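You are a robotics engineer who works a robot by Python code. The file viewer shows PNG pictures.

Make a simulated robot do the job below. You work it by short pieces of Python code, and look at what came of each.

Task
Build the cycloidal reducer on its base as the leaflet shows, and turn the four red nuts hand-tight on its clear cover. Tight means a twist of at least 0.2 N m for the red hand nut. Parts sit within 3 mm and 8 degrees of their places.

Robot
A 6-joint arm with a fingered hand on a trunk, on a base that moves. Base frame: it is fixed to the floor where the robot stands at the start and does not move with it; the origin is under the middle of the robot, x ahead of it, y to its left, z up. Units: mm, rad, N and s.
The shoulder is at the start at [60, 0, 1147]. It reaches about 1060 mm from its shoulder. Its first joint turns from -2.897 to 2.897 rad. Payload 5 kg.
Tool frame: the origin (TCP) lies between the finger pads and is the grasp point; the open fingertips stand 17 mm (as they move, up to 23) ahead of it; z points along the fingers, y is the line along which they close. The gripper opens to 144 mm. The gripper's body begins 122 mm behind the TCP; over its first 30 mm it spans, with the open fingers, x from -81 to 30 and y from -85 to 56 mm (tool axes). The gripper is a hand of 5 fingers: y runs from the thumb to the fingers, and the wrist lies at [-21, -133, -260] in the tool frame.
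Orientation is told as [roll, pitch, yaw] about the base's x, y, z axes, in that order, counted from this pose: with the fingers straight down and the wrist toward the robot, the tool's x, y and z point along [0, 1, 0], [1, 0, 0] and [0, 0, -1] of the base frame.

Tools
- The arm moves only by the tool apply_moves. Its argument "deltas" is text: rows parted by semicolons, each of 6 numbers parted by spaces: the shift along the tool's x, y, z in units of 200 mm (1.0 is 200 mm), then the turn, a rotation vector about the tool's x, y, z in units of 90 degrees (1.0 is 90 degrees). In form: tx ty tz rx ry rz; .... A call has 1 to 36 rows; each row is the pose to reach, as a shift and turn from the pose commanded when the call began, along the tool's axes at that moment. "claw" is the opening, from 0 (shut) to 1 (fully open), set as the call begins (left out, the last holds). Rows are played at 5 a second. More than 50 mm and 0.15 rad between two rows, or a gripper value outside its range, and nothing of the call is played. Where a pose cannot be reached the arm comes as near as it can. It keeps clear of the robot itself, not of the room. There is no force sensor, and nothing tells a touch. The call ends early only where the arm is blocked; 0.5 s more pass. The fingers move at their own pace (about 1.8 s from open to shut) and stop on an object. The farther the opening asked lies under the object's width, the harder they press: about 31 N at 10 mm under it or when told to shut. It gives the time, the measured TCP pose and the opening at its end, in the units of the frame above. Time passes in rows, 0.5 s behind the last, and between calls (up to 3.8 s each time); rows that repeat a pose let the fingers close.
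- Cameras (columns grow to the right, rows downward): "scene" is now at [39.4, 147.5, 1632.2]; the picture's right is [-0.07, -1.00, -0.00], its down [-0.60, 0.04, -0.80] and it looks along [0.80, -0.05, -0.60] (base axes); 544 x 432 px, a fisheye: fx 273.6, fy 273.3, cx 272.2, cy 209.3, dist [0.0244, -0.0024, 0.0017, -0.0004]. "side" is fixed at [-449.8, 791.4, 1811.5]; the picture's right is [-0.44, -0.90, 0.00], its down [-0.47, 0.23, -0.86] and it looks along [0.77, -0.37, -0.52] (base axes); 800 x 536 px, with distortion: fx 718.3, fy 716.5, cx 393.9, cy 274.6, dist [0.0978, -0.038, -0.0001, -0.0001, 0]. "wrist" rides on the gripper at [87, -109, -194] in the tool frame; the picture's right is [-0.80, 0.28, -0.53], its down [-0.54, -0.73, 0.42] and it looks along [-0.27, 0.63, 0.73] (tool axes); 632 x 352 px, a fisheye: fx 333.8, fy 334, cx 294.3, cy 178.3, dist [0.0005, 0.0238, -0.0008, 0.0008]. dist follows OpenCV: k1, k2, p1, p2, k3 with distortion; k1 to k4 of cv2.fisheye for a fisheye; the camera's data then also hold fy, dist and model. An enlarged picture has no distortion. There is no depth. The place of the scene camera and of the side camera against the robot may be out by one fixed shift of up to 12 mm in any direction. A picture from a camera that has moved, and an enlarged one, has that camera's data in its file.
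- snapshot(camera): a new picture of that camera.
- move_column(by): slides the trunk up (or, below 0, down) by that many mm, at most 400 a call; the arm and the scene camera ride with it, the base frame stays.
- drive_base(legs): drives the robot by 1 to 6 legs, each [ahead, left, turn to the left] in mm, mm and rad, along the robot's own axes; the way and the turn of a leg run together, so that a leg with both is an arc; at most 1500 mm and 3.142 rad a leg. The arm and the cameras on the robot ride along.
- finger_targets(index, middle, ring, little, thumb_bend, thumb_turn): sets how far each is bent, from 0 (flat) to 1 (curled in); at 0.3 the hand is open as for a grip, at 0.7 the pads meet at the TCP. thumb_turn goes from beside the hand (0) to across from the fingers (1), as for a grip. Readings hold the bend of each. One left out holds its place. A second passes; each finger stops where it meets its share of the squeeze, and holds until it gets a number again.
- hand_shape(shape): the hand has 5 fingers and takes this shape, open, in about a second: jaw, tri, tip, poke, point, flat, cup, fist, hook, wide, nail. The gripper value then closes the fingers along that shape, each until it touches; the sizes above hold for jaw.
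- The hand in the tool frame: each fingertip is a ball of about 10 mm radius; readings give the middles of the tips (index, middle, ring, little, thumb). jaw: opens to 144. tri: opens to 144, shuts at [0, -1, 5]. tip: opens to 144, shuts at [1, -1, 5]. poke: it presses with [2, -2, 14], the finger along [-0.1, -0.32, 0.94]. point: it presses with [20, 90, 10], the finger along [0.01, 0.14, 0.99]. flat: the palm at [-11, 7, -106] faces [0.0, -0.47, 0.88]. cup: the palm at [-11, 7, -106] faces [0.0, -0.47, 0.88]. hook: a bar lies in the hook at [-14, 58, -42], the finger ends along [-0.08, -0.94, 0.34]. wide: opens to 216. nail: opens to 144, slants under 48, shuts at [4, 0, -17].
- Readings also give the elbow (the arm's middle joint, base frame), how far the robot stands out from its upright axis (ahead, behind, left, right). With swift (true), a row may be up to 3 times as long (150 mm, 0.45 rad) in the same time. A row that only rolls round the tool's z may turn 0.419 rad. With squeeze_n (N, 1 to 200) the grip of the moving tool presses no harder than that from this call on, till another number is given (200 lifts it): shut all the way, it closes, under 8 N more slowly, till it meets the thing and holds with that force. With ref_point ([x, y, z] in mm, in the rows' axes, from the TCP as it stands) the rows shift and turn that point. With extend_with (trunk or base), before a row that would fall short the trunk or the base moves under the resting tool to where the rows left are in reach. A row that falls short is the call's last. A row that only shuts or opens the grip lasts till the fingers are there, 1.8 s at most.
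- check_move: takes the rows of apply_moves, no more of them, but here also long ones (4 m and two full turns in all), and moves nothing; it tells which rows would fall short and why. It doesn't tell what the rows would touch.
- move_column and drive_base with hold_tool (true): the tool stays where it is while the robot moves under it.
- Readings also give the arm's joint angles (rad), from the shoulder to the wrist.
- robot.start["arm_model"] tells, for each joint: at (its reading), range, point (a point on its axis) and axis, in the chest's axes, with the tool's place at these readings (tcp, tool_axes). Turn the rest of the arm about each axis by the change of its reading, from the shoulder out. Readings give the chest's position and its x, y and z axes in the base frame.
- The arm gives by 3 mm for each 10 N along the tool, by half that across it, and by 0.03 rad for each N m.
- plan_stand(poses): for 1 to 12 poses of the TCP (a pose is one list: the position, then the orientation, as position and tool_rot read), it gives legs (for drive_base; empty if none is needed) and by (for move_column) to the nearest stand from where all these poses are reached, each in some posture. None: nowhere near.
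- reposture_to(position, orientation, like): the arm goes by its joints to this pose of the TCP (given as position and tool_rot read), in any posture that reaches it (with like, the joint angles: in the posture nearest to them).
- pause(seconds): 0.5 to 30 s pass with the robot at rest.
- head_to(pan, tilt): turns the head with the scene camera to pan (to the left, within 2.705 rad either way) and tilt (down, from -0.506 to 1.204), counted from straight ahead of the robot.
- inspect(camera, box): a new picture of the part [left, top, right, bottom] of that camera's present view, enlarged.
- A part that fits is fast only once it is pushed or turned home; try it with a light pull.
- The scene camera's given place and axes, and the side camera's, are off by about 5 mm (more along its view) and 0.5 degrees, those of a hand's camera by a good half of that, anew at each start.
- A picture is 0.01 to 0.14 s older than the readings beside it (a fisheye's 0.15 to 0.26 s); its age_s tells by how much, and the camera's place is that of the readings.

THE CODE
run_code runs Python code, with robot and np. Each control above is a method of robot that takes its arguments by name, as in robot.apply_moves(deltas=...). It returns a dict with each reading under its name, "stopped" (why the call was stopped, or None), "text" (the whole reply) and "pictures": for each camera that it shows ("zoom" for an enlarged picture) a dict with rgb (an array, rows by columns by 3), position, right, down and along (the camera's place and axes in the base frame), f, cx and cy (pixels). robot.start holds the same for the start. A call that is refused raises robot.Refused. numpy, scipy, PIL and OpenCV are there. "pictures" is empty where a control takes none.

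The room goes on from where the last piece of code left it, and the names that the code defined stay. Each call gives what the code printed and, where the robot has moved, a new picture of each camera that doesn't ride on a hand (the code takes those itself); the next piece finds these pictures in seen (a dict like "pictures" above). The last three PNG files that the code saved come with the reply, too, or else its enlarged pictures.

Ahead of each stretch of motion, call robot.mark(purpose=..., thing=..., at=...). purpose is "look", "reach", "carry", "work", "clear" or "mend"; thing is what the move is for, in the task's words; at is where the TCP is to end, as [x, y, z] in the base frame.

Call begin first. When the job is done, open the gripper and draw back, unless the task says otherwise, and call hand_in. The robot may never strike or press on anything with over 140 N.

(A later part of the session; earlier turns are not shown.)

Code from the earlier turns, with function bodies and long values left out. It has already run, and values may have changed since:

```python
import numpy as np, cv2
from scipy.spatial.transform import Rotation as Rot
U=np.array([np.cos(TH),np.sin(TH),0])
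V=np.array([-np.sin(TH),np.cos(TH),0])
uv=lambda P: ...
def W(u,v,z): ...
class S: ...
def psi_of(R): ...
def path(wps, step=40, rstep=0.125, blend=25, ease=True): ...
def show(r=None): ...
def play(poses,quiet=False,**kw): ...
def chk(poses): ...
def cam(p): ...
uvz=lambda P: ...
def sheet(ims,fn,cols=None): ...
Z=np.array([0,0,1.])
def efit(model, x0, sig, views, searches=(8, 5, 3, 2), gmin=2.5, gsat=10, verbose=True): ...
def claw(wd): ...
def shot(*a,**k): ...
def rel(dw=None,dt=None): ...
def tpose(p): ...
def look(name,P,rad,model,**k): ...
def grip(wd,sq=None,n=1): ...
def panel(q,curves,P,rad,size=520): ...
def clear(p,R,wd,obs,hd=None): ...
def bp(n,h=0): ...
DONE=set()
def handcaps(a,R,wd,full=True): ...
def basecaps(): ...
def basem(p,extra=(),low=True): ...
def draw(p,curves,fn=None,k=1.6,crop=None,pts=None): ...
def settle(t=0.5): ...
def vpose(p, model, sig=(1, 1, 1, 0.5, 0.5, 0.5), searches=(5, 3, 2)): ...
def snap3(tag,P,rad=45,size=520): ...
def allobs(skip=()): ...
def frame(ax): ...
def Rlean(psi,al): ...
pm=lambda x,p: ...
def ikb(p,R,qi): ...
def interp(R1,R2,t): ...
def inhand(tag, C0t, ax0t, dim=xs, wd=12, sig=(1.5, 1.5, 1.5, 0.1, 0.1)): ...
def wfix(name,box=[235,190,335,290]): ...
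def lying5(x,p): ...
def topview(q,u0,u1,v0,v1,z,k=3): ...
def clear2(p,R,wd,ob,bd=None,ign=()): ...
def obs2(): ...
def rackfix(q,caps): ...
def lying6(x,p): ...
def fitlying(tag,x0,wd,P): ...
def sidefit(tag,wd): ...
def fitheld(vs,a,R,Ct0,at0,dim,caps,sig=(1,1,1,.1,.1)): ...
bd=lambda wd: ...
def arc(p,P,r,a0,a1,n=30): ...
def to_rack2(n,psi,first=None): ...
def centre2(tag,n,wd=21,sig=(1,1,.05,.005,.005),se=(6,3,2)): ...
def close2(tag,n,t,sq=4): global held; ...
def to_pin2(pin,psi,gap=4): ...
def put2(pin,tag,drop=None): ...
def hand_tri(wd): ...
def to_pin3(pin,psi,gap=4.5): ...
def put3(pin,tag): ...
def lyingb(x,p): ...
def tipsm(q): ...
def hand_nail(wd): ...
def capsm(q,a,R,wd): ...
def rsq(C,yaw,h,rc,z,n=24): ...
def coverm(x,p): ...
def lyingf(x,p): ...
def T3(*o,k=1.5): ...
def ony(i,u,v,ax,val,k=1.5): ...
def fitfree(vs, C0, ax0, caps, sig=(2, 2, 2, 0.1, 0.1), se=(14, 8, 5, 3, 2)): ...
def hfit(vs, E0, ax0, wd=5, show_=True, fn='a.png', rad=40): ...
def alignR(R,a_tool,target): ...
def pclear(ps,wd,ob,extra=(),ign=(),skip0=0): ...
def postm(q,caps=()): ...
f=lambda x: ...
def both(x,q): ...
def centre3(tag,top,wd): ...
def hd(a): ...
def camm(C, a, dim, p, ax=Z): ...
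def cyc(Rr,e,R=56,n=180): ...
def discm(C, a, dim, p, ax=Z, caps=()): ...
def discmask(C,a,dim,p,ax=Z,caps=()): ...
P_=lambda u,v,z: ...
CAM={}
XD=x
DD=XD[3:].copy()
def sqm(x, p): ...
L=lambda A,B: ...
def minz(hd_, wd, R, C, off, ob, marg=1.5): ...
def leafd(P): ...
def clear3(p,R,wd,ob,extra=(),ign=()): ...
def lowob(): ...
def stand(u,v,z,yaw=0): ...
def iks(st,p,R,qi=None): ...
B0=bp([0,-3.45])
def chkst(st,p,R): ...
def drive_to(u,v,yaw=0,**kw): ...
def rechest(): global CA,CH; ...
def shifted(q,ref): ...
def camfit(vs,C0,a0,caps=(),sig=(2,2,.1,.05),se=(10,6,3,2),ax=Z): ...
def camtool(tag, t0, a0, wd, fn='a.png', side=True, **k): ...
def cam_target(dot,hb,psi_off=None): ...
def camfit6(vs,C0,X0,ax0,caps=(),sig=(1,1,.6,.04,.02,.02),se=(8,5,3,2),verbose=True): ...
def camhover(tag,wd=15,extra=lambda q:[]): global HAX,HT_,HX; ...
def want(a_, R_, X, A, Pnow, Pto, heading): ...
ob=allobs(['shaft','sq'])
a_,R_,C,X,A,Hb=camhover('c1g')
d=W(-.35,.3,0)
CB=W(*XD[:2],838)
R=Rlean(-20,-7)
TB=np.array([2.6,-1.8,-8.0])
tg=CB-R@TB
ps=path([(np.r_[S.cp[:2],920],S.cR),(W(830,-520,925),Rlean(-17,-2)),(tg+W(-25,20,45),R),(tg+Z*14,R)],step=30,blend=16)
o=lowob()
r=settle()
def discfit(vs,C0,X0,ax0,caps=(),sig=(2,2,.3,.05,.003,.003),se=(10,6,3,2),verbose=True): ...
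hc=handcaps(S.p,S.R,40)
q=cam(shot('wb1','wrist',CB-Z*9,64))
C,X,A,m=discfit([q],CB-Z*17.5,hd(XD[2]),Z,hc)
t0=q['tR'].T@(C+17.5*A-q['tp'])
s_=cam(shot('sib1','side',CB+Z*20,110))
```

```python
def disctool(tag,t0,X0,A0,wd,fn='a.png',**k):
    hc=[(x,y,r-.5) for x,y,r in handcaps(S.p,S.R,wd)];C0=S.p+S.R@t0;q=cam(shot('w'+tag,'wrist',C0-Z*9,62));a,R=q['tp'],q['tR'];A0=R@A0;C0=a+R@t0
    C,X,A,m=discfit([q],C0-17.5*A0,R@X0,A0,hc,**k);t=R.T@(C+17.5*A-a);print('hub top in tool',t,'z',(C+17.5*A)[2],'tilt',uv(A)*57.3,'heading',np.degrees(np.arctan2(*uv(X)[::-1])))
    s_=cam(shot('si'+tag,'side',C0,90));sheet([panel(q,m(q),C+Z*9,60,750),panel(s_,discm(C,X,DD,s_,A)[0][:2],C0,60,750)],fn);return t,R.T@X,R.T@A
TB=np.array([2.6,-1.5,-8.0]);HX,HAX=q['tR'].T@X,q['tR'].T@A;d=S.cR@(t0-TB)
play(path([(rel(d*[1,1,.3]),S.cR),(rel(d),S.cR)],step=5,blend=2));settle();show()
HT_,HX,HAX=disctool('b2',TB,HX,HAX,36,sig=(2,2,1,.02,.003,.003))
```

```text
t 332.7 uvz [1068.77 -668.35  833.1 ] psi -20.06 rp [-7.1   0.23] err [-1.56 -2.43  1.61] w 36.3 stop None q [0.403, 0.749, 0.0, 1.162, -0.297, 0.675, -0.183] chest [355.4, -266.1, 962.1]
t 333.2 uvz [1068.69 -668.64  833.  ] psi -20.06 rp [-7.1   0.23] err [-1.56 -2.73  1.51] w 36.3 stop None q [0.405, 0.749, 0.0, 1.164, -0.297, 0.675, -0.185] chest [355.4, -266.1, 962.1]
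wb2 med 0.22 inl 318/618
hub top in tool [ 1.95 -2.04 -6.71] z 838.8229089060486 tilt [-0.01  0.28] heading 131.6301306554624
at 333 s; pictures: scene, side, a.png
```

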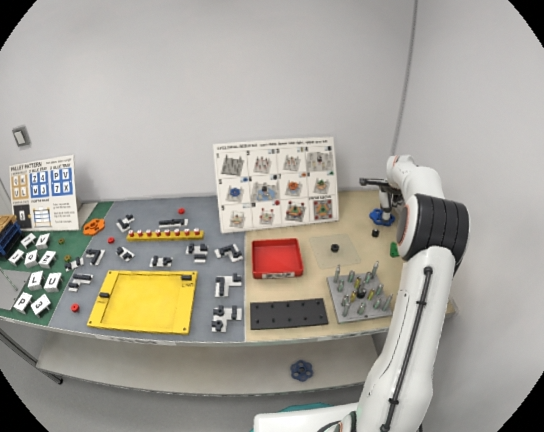

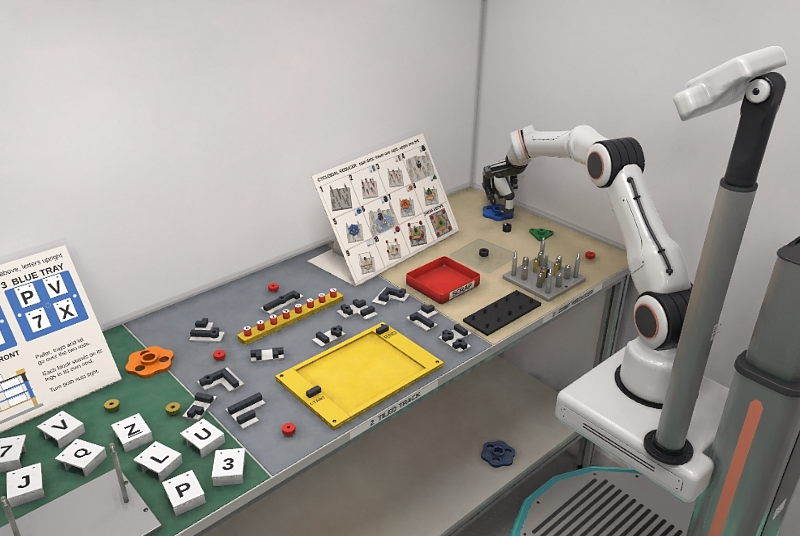

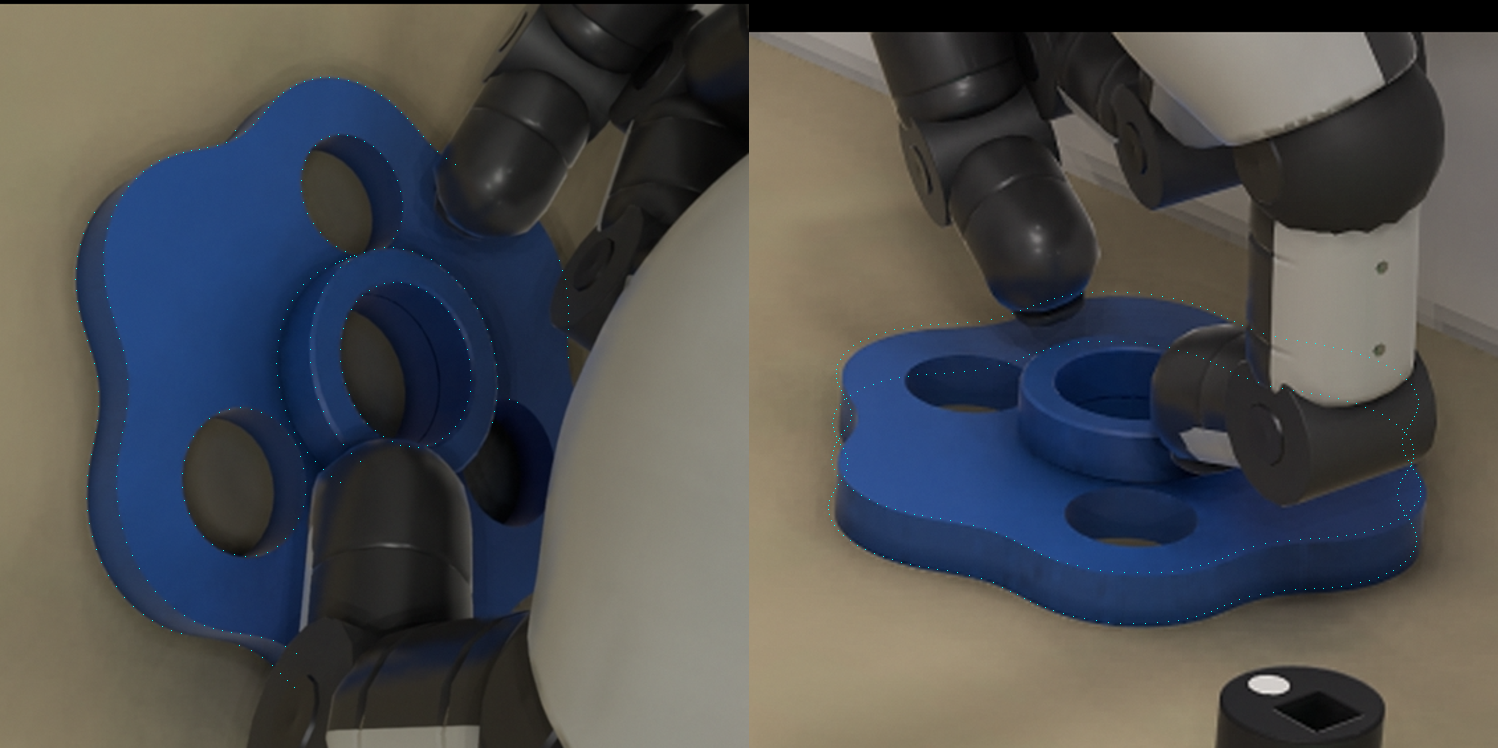

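```python
play([(rel(-Z*2.2+S.cR@[-.3,0,0]),S.cR)],quiet=True);grip(0,7,2)
HT_,HX,HAX=disctool('b3',HT_-[0,0,2],HX,HAX,27,'b.png',sig=(2,2,1.5,.02,.01,.01))
robot.mark(purpose='carry',thing='blue disc',at=np.r_[B0[:2],858].tolist())
play([(rel(Z*3),S.cR),(rel(Z*8),S.cR),(rel(Z*14),S.cR),(rel(Z*17),S.cR)]);r=settle();show();print(r['fingertips'])
HT_,HX,HAX=disctool('b4',HT_,HX,HAX,27,sig=(2,2,1.5,.03,.08,.08),se=(20,12,6,3,2))
```

```text
t 335.7 uvz [1070.34 -667.53  830.7 ] psi -20.06 rp [-7.1   0.23] err [-0.24 -0.93  1.38] w 28.2 stop None q [0.405, 0.75, 0.0, 1.166, -0.295, 0.67, -0.182] chest [355.3, -266.1, 962.1]
[2.1, 23.0, -16.2] [3.2, -27.4, -18.1]
wb3 med 0.21 inl 288/618
hub top in tool [ 2.66 -1.21 -8.55] z 838.6527122947389 tilt [0.03 0.33] heading 131.3896295098624
t 336.8 uvz [1069.23 -666.29  845.9 ] psi -20.06 rp [-7.1   0.23] err [-1.64 -0.03 -0.42] w 27.7 stop None q [0.405, 0.735, 0.0, 1.152, -0.3, 0.705, -0.197] chest [355.4, -266.1, 962.1]
t 337.3 uvz [1069.3  -666.42  845.7 ] psi -20.06 rp [-7.1   0.23] err [-1.54 -0.13 -0.62] w 27.7 stop None q [0.405, 0.737, 0.0, 1.15, -0.3, 0.705, -0.199] chest [355.4, -266.1, 962.1]
[[3.2, 23.7, -16.1], [-12.0, -2.3, -84.0], [-35.0, -7.5, -92.7], [-52.2, -8.1, -100.0], [3.2, -27.4, -18.1]]
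wb4 med 0.20 inl 277/618
hub top in tool [ 2.81 -1.   -8.35] z 854.0921355640097 tilt [0.48 0.34] heading 130.91757098596068
at 337 s; pictures: scene, side, b.png, a.png
```

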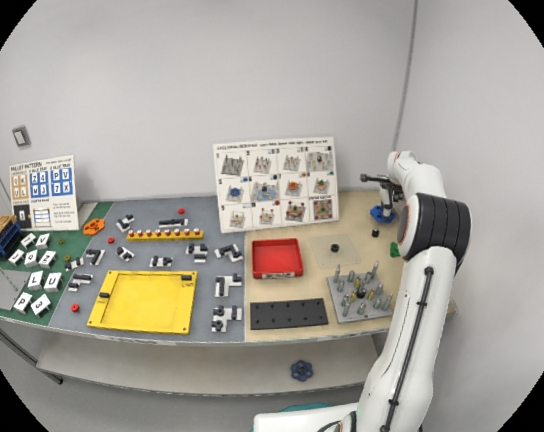

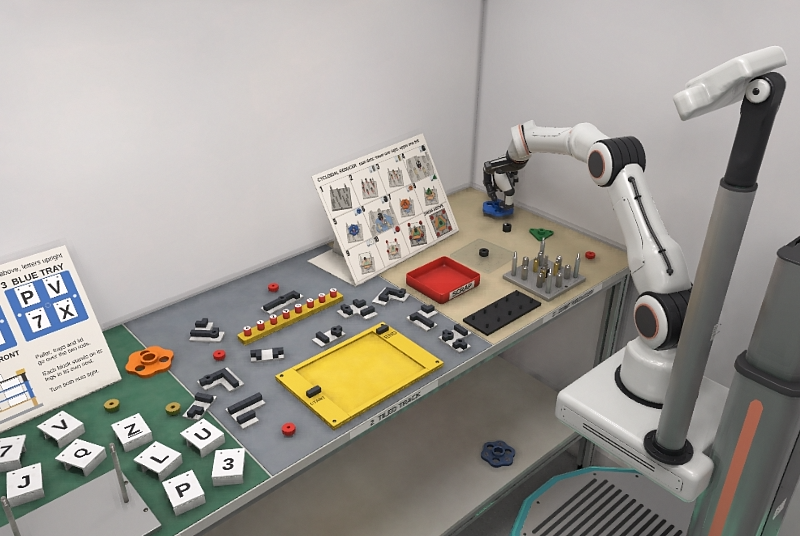

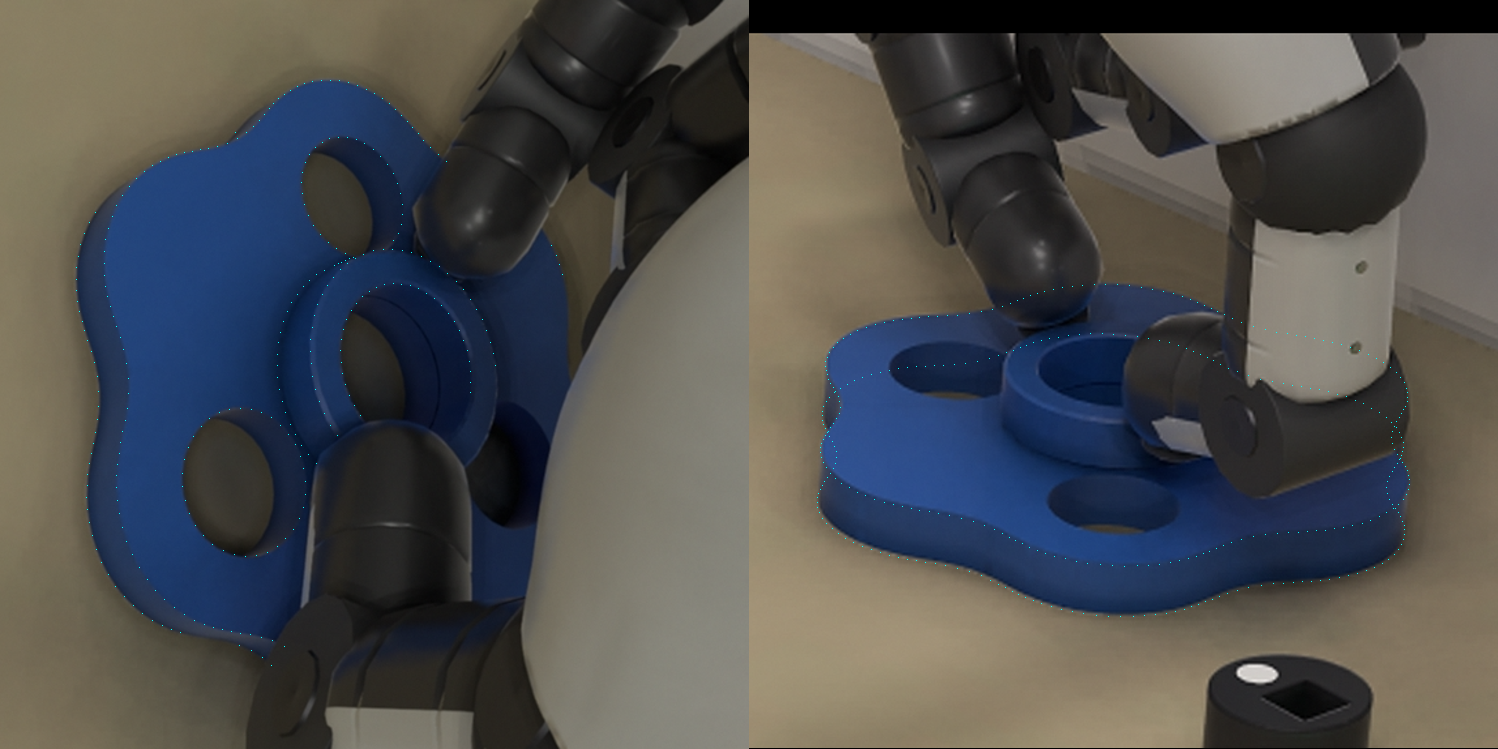

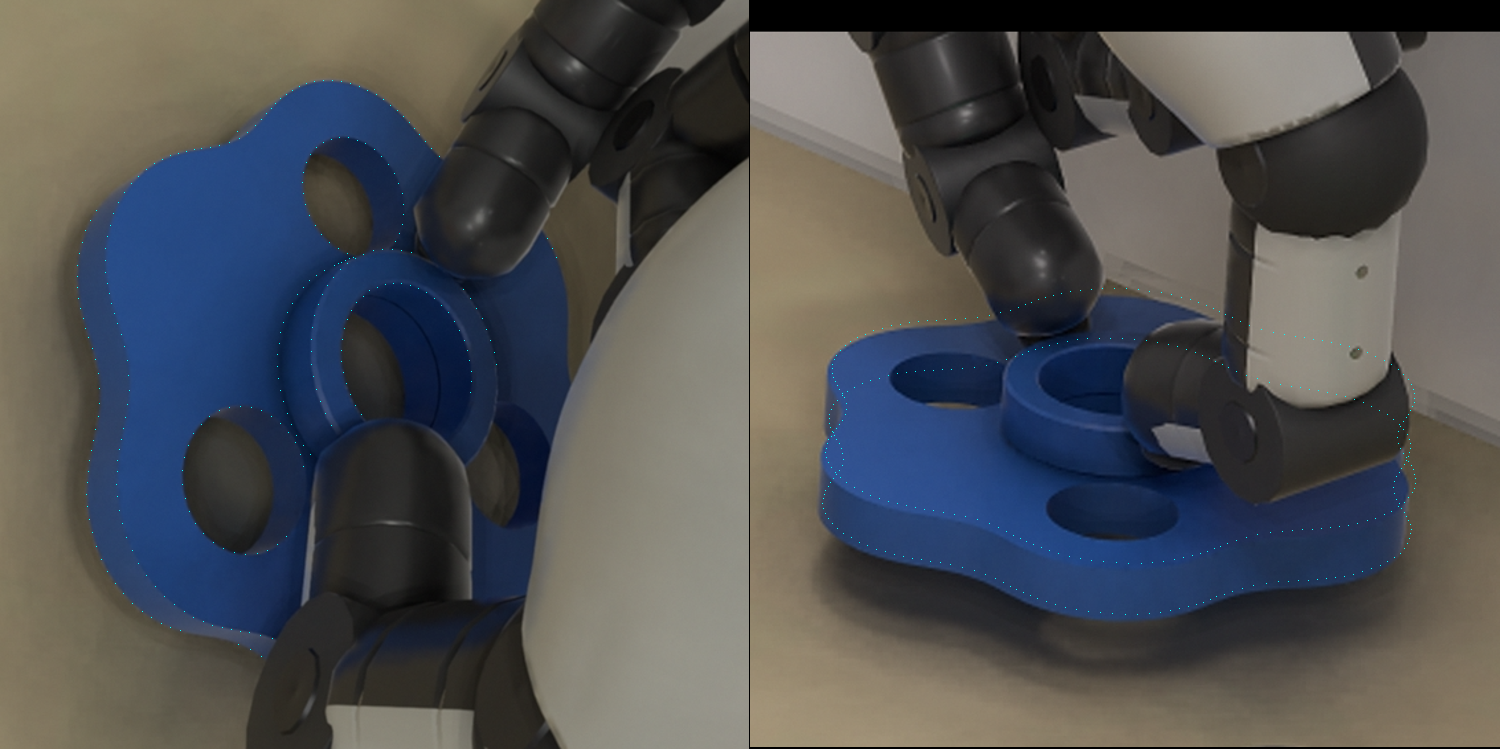

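```python
def held_pose(Cto,heading,h=17.5):
    # tool pose that puts the held part's underside centre on Cto, level, on the heading
    M0=np.c_[HX,np.cross(HAX,HX),HAX];M1=np.c_[hd(heading),hd(heading+np.pi/2),Z];R=M1@M0.T;return Cto-R@(HT_-h*HAX),R
def ring(r,z,n=12,rr=5):
    e1,e2,_=frame(HAX);c=HT_-z*HAX;P=[c+r*(e1*np.cos(a)+e2*np.sin(a)) for a in np.linspace(0,2*np.pi,n+1)];return [(P[i],P[i+1],rr) for i in range(n)]
HB=np.radians(120.24);tg,R=held_pose(bp([0,-3.45],48),HB)
ps=path([(W(1060,-655,885),S.cR),(W(860,-530,928),R),(np.r_[tg[:2],927],R),(tg,R)],step=22,blend=14)
o=lowob();o.pop('blue');o.pop('bluehub');o.update(allobs());ex=ring(47,13)+ring(30,13)
print(len(ps),psi_of(R),uvz(tg),pclear(ps[:-2],28,o,ex,ign=['bench']));chk(ps)
play(ps,quiet=True);r=settle();show();print(r['fingertips'])
def disccaps(C,A,r=47):
    e1,e2,_=frame(A);return [(C+4.5*A+e1*y-e2*np.sqrt(r*r-y*y),C+4.5*A+e1*y+e2*np.sqrt(r*r-y*y),6) for y in np.linspace(-r+2,r-2,13)]+[(C+A*9,C+A*10,20)]
def dischover(tag,Cto,wd=28,fn='a.png',sig=(1,1,.6,.02,.03,.03),se=(12,6,3,2)):
    global HT_,HAX,HX
    A0=S.R@HAX;C0=S.p+S.R@HT_-17.5*A0;hc=handcaps(S.p,S.R,wd);ex=hc+disccaps(C0,A0)
    p=look('w'+tag,bp('shaft',35)+S.R@np.array([12,5,0]),108,lambda q:basem(q,ex));a,R=tpose(p);A0=R@HAX;C0=a+R@HT_-17.5*A0
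    vs=[cam(shot('wz'+tag,'wrist',C0+Z*6,62))]+[vpose(shot(c[:2]+tag,c,bp('shaft',38),rad),lambda q:basem(q,ex)) for c,rad in (('side',100),('scene',82))]
    hc=[(x,y,r-.5) for x,y,r in handcaps(a,R,wd)]+[v for k,v in basecaps().items()]
    C,X,A,m=discfit(vs,C0,R@HX,A0,hc,sig=sig,se=se);HT_,HAX,HX=R.T@(C+17.5*A-a),R.T@A,R.T@X
    print('top in tool',HT_,'tilt',uv(A)*57.3,'heading',np.degrees(np.arctan2(*uv(X)[::-1])),'underside - place',uvz(C)-uvz(Cto),'shifts',vs[1]['shift'],vs[2]['shift'])
    sheet([draw(cam(p),basem(cam(p),ex),None,760/632)]+[panel(q,m(q)+basem(q,ex),C+Z*4,r_,760) for q,r_ in zip(vs,(60,66,66))],fn,2);return a,R,C,X,A
a_,R_,C,X,A=dischover('b5',B0)
```

```text
23 -30.85182553402333 [ 730.96 -468.58  890.46] (np.float64(8.7), 'wall', 17, 0, array([1069., -664.,  855.]))
every row is in reach
fingertips at the last pose, as now bent (base frame): [[852.0, -262.0, 906.0], [823.0, -262.0, 975.0], [814.0, -281.0, 987.0], [808.0, -297.0, 996.0], [803.0, -248.0, 908.0]]
t 342.8 uvz [ 728.47 -468.02  890.  ] psi -30.94 rp [-6.59 -0.34] err [-2.55 -0.12 -0.46] w 28.0 stop None q [0.145, -0.375, 0.0, 2.428, -0.787, 0.689, 0.611] chest [353.9, -266.3, 962.2]
[[3.2, 22.8, -15.3], [-12.0, -2.3, -84.0], [-35.0, -5.7, -92.1], [-52.2, -8.1, -100.0], [2.5, -26.8, -17.3]]
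wb5 med 0.44 inl 136/174
true [ 729.71 -466.77  891.89] true-cmd [-1.26  1.8   1.43 -0.8  -3.64 -2.59] read-cmd [-2.49  0.56 -0.46] camread-cmd [-1.75  2.32  2.28]
wzb5 med 0.54 inl 209/618; sib5 med 0.26 inl 337/618; scb5 med 0.24 inl 246/618
top in tool [ 2.78 -1.39 -7.18] tilt [-2.64  1.4 ] heading 121.5433414044789 underside - place [-0.87  1.44 48.29] shifts [-0.32 -0.1 ] [-0.67 -0.27]
at 343 s; pictures: scene, side, a.png
```

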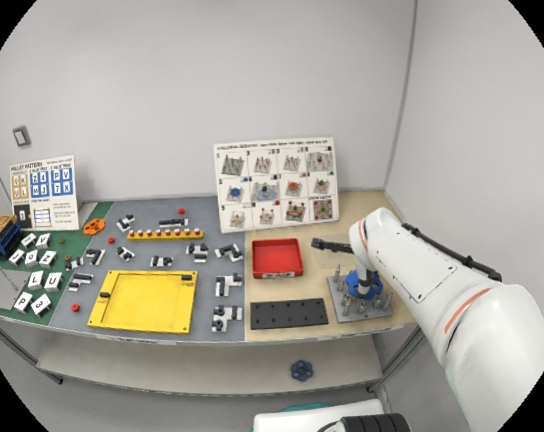

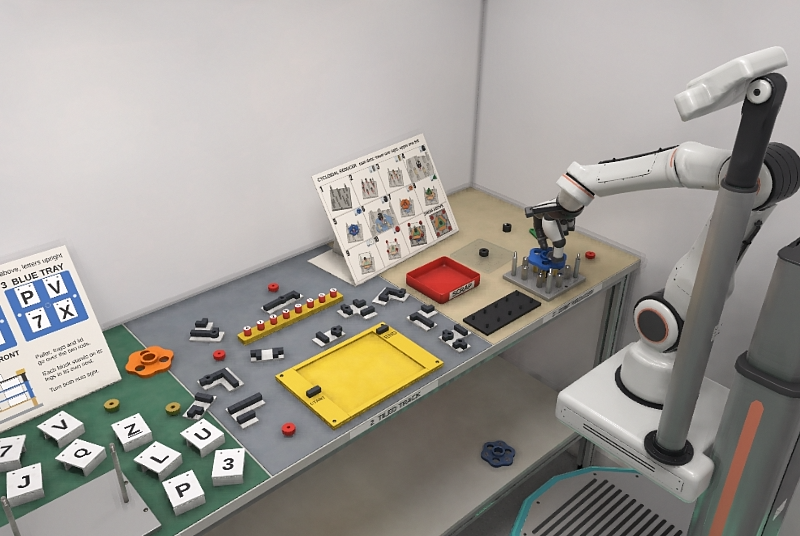

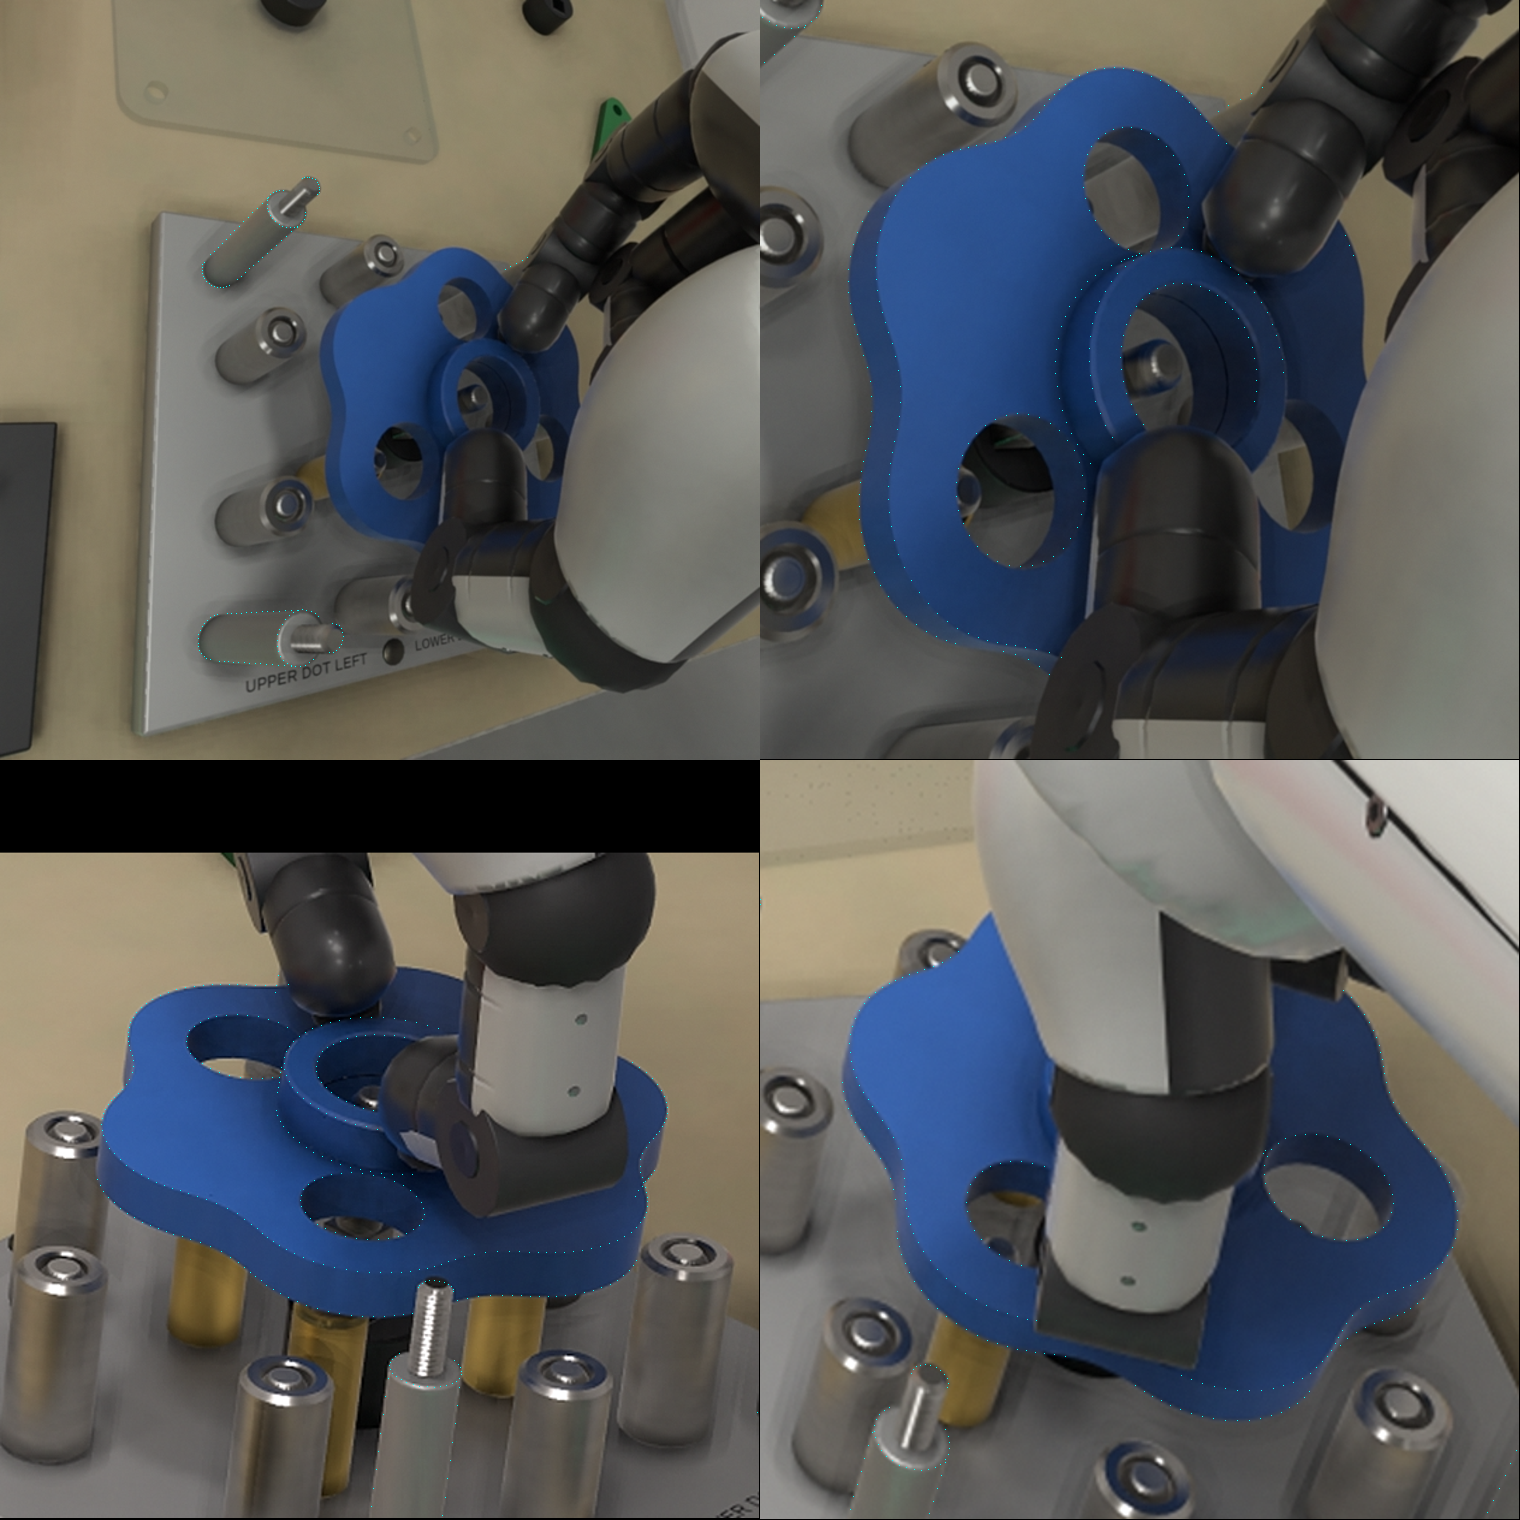

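```python
def adj(a_,C,X,A,Cto,heading,ktilt=0.,hm=3):
    dR=Rot.from_rotvec(Z*(heading-np.arctan2(*uv(X)[::-1]))).as_matrix();A2=dR@A
    dR=Rot.from_rotvec(np.cross(A2,Z)*ktilt).as_matrix()@dR;P=C+hm*A
    return S.cp+(Cto+Z*hm+dR@(a_-P)-a_),dR@S.cR
cp,cR=adj(a_,C,X,A,B0+Z*39.5,HB,.25)
play([(cp+Z*6,cR),(cp+Z*2.5,cR),(cp,cR)]);r=settle();show();print(r['fingertips'])
a_,R_,C,X,A=dischover('b6',B0,sig=(.8,.8,.6,.01,.015,.015),se=(8,5,3,2))
```

```text
t 344.4 uvz [ 730.08 -470.11  882.2 ] psi -32.38 rp [-6.53  0.46] err [-1.84 -0.5   0.53] w 26.7 stop None q [0.15, -0.342, 0.0, 2.421, -0.798, 0.686, 0.641] chest [354.0, -266.3, 962.2]
t 344.9 uvz [ 730.25 -469.85  882.7 ] psi -32.38 rp [-6.53  0.46] err [-1.74 -0.2   1.03] w 26.7 stop None q [0.148, -0.342, 0.0, 2.419, -0.798, 0.688, 0.641] chest [353.9, -266.3, 962.2]
[[3.6, 22.5, -15.2], [-12.0, -2.3, -84.0], [-35.0, -5.7, -92.1], [-52.2, -8.1, -100.0], [2.0, -27.3, -17.0]]
wb6 med 0.42 inl 141/174
true [ 731.35 -469.41  882.75] true-cmd [-0.64  0.7   1.09  0.29 -0.75 -2.55] read-cmd [-1.73  0.26  1.03] camread-cmd [-0.59  1.48  1.88]
wzb6 med 0.49 inl 226/618; sib6 med 0.26 inl 328/618; scb6 med 0.23 inl 255/618
top in tool [ 2.61 -0.98 -6.74] tilt [-0.09 -0.09] heading 121.00637040458493 underside - place [ 0.39 -1.21 38.72] shifts [-0.33 -0.1 ] [-0.66 -0.26]
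at 345 s; pictures: scene, side, a.png
```

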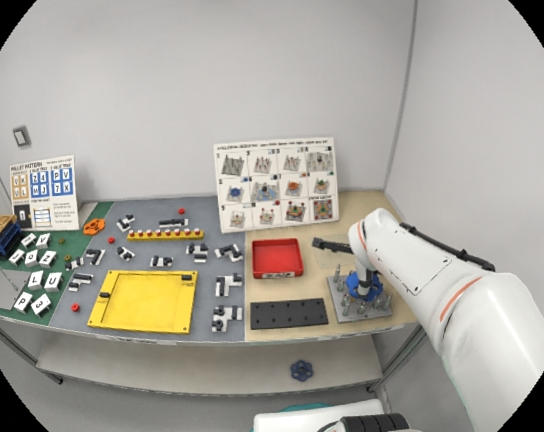

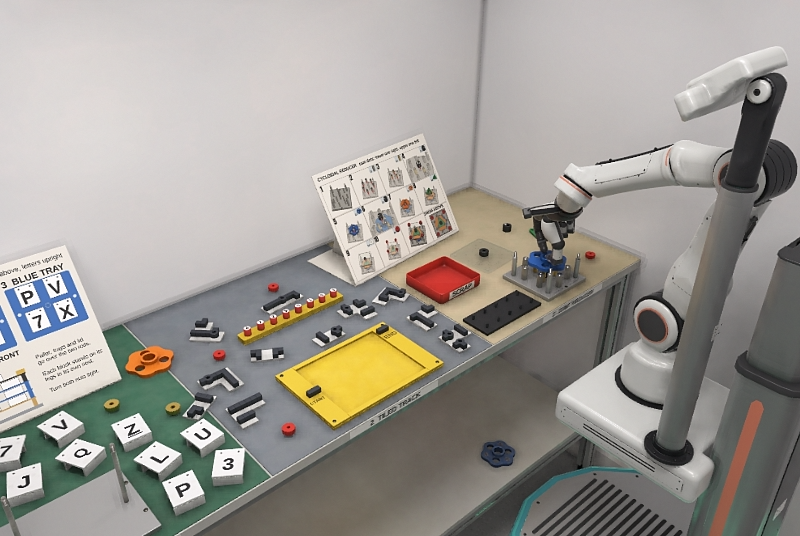

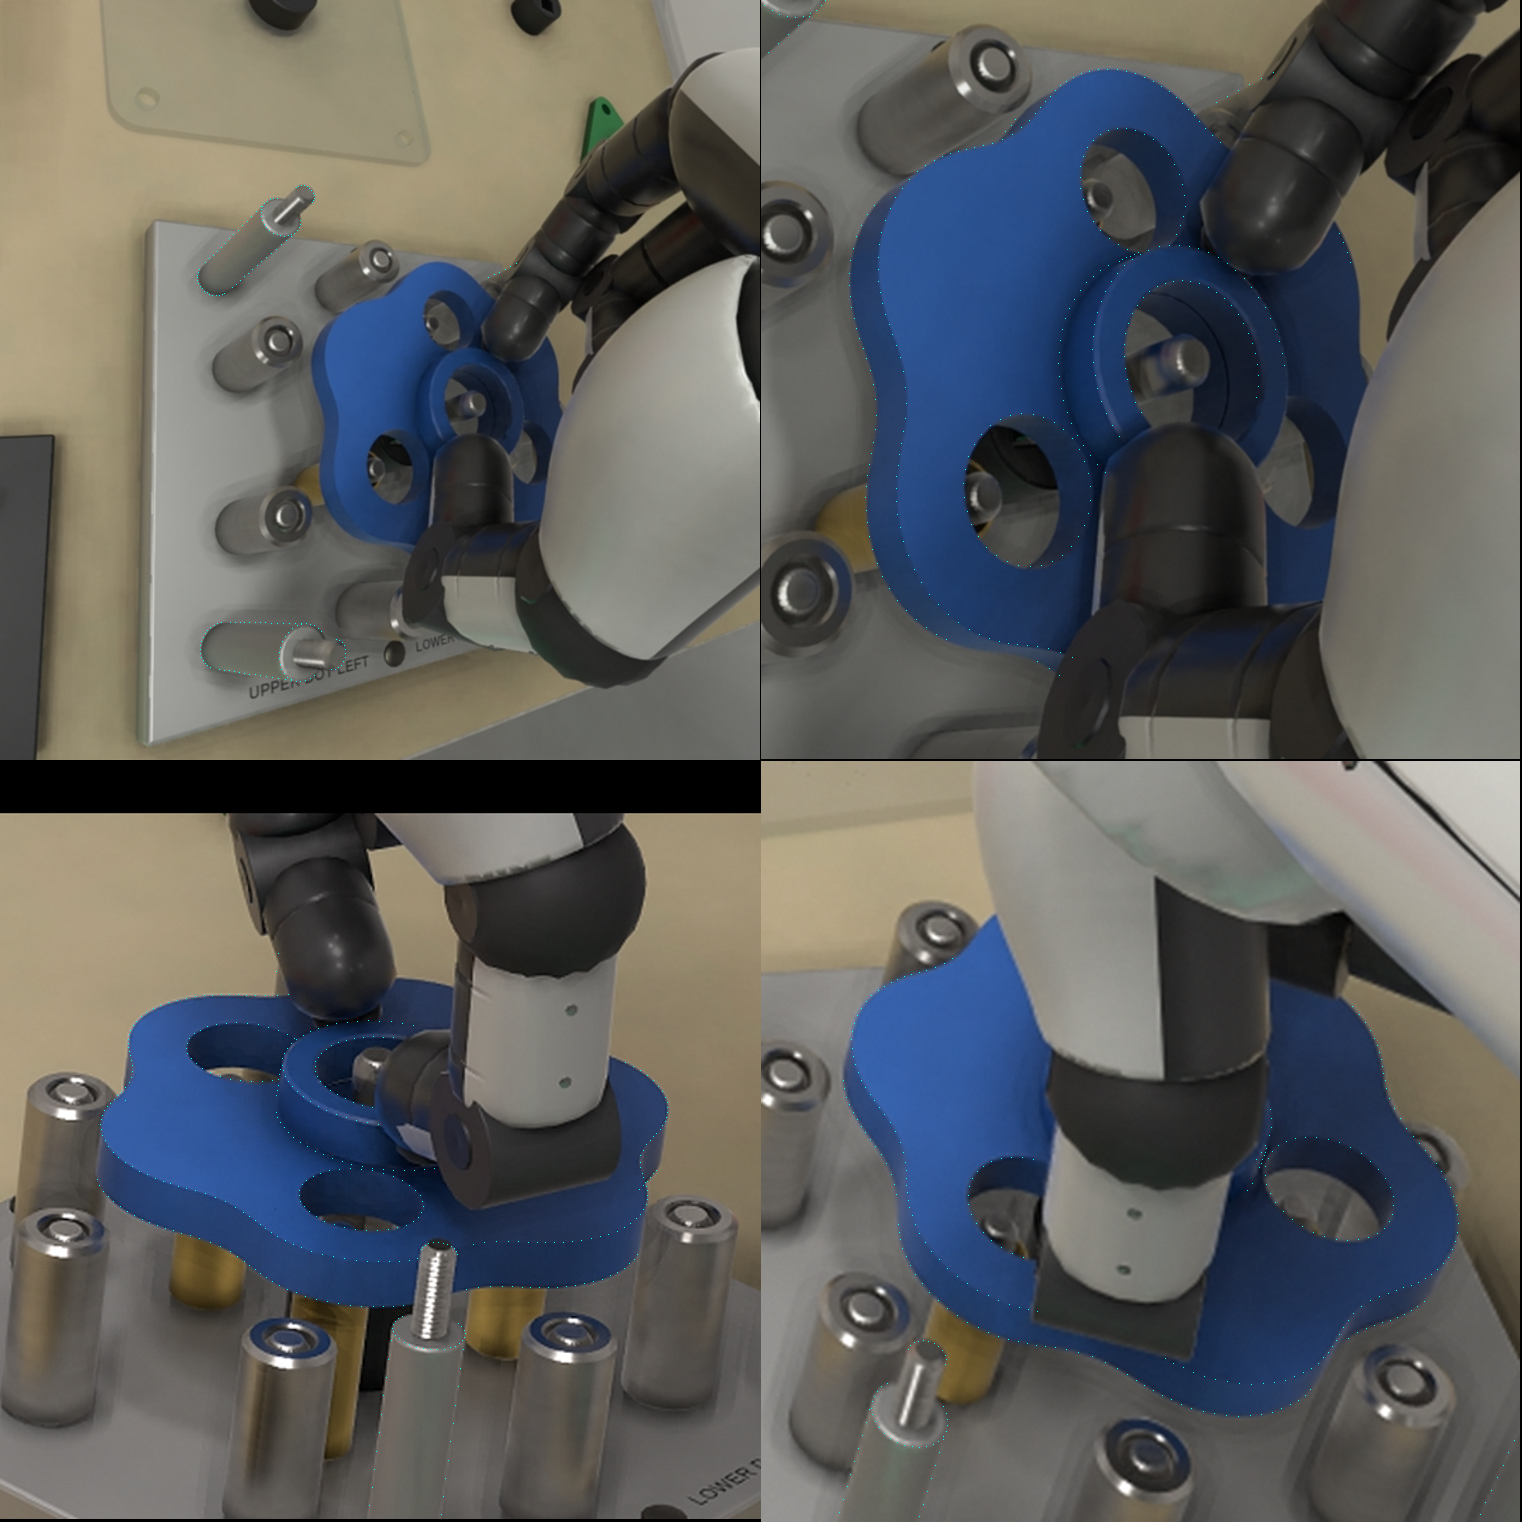

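```python
cp,cR=adj(a_,C,X,A,B0+Z*37.7+W(.1,-.2,0),HB,0)
play([(cp,cR),(cp-Z*1.5,cR),(cp-Z*4,cR),(cp-Z*7.5,cR),(cp-Z*10,cR)]);r=settle();show();print(r['fingertips'])
a_,R_,C,X,A=dischover('b7',B0,sig=(.8,.8,1.5,.01,.03,.03),se=(14,8,5,3,2))
ob=allobs(['shaft','sq']);ob['shaft']=(bp('shaft'),3.8,894.2)
for dz in range(4,18,2): print(dz,clear(a_-Z*dz,R_,28,ob),clear(a_-Z*dz,R_,34,ob))
```

```text
t 346.2 uvz [ 729.74 -468.67  870.9 ] psi -32.83 rp [-6.65  0.63] err [-1.95 -0.11  0.26] w 26.6 stop None q [0.143, -0.325, 0.0, 2.436, -0.831, 0.665, 0.702] chest [354.0, -266.3, 962.2]
t 346.7 uvz [ 729.74 -468.67  871.2 ] psi -32.83 rp [-6.65  0.57] err [-1.95 -0.11  0.56] w 26.6 stop None q [0.143, -0.325, 0.0, 2.436, -0.831, 0.665, 0.703] chest [354.0, -266.3, 962.2]
[[3.6, 22.5, -15.2], [-12.0, -2.3, -84.0], [-35.0, -5.7, -92.1], [-52.2, -8.1, -100.0], [2.0, -27.3, -17.0]]
wb7 med 0.66 inl 161/268
true [ 731.39 -469.18  869.7 ] true-cmd [-0.27 -0.1  -0.95  0.49  0.64  1.85] read-cmd [-1.91  0.41  0.56] camread-cmd [-0.06 -0.78 -0.92]
wzb7 med 0.53 inl 215/618; sib7 med 0.33 inl 245/618; scb7 med 0.43 inl 212/618
top in tool [ 2.93 -1.62 -8.36] tilt [ 0.16 -0.24] heading 120.0736693226883 underside - place [ 0.14 -0.19 27.25] shifts [-0.33 -0.02] [-0.68 -0.21]
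4 (np.float64(4.6), 'I1', 3) (np.float64(4.1), 'I1', 3)
6 (np.float64(3.7), 'R6', 0) (np.float64(2.9), 'R6', 0)
8 (np.float64(1.8), 'R6', 0) (np.float64(1.0), 'R6', 0)
10 (np.float64(-0.1), 'R6', 0) (np.float64(-0.9), 'R6', 0)
12 (np.float64(-2.0), 'R6', 0) (np.float64(-2.8), 'R6', 0)
14 (np.float64(-4.0), 'R6', 0) (np.float64(-4.8), 'R6', 0)
16 (np.float64(-5.9), 'R6', 0) (np.float64(-6.7), 'R6', 0)
at 347 s; pictures: scene, side, a.png
```

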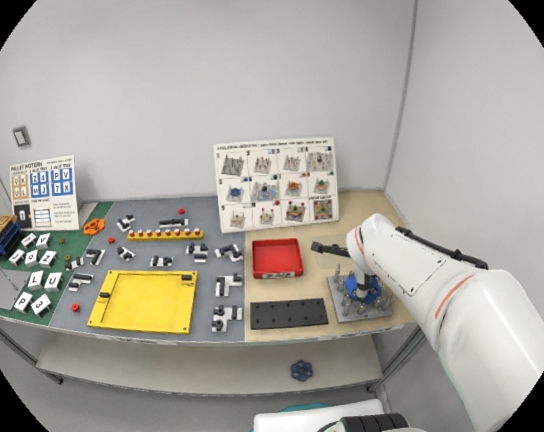

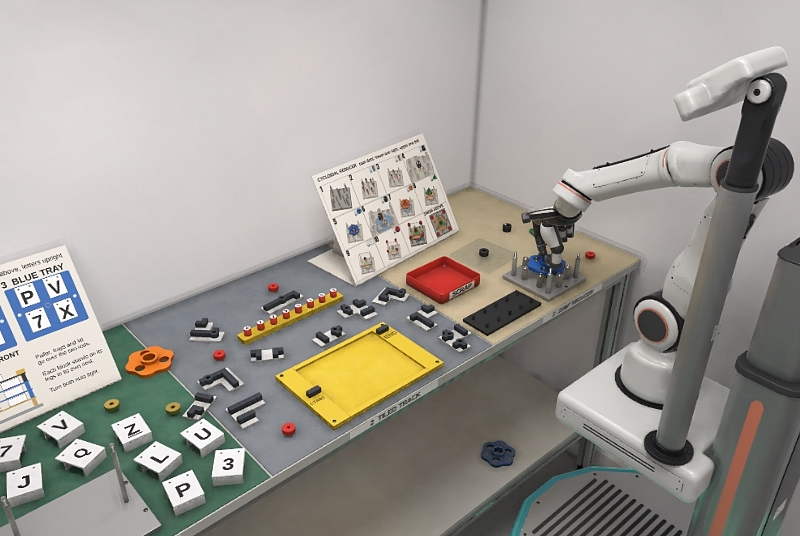

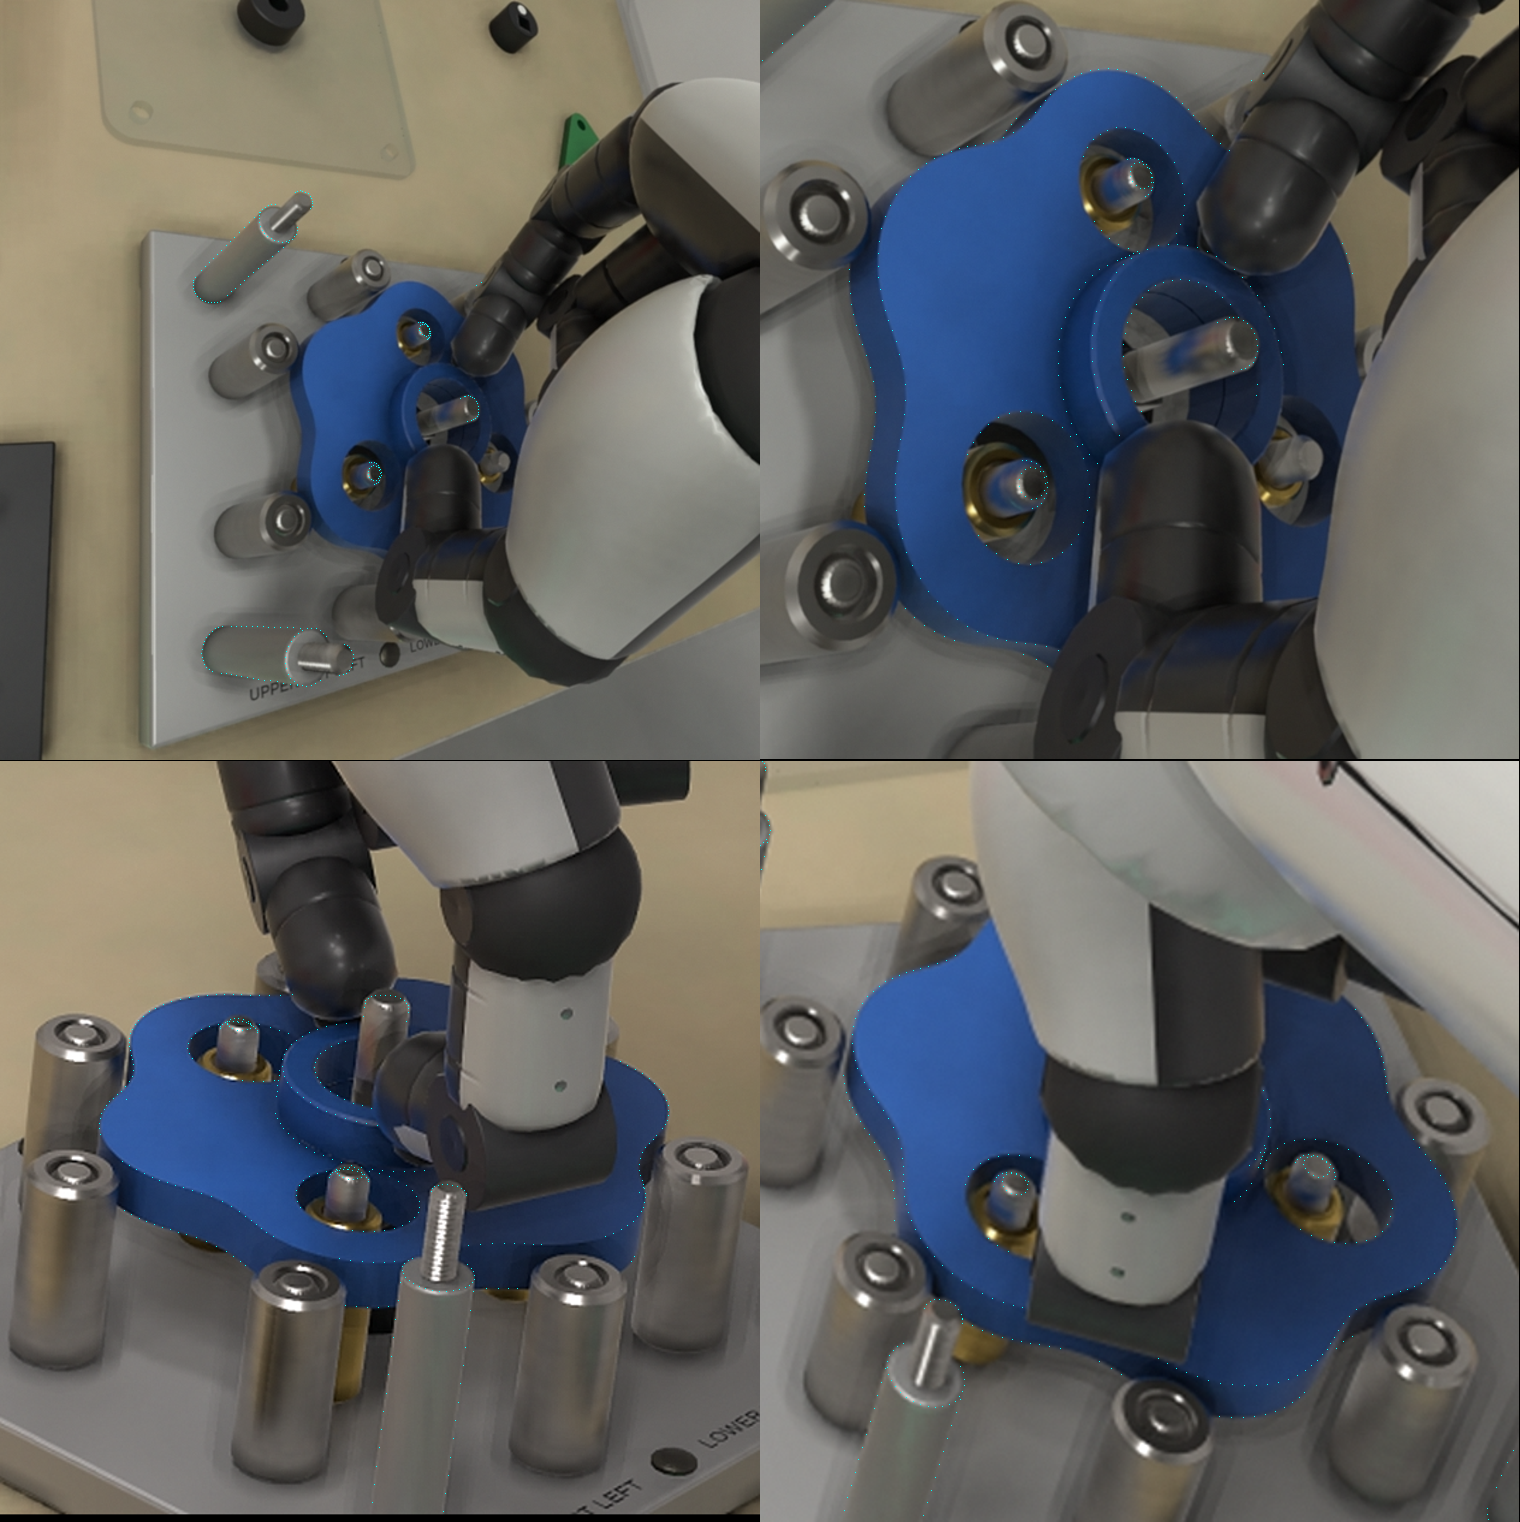

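```python
play([(rel(-Z*3),S.cR),(rel(-Z*6.5),S.cR),(rel(-Z*9),S.cR),(rel(-Z*10.8),S.cR)]);print(S.r['fingertips'])
robot.mark(purpose='clear',thing='blue disc',at=np.r_[S.cp[:2],920].tolist())
grip(37,200)
VN=snap3('b8',B0+Z*18,58,620)
```

```text
t 347.8 uvz [ 732.08 -470.76  861.2 ] psi -32.83 rp [-6.65  0.57] err [ 0.85 -1.51  1.36] w 26.7 stop None q [0.143, -0.305, 0.0, 2.447, -0.852, 0.637, 0.744] chest [353.8, -266.3, 962.3]
[[3.7, 22.5, -15.6], [-12.0, -2.3, -84.0], [-35.0, -5.7, -92.1], [-52.2, -8.1, -100.0], [2.5, -27.7, -16.6]]
t 349.4 uvz [ 731.3  -469.41  860.2 ] psi -32.83 rp [-6.65  0.57] err [-0.25 -0.41  0.36] w 38.0 stop None q [0.145, -0.305, 0.0, 2.449, -0.853, 0.635, 0.747] chest [353.9, -266.3, 962.2]
[3.0, 29.0, -16.6] [2.6, -29.2, -17.4]
at 349 s; pictures: scene, side, a.png
```

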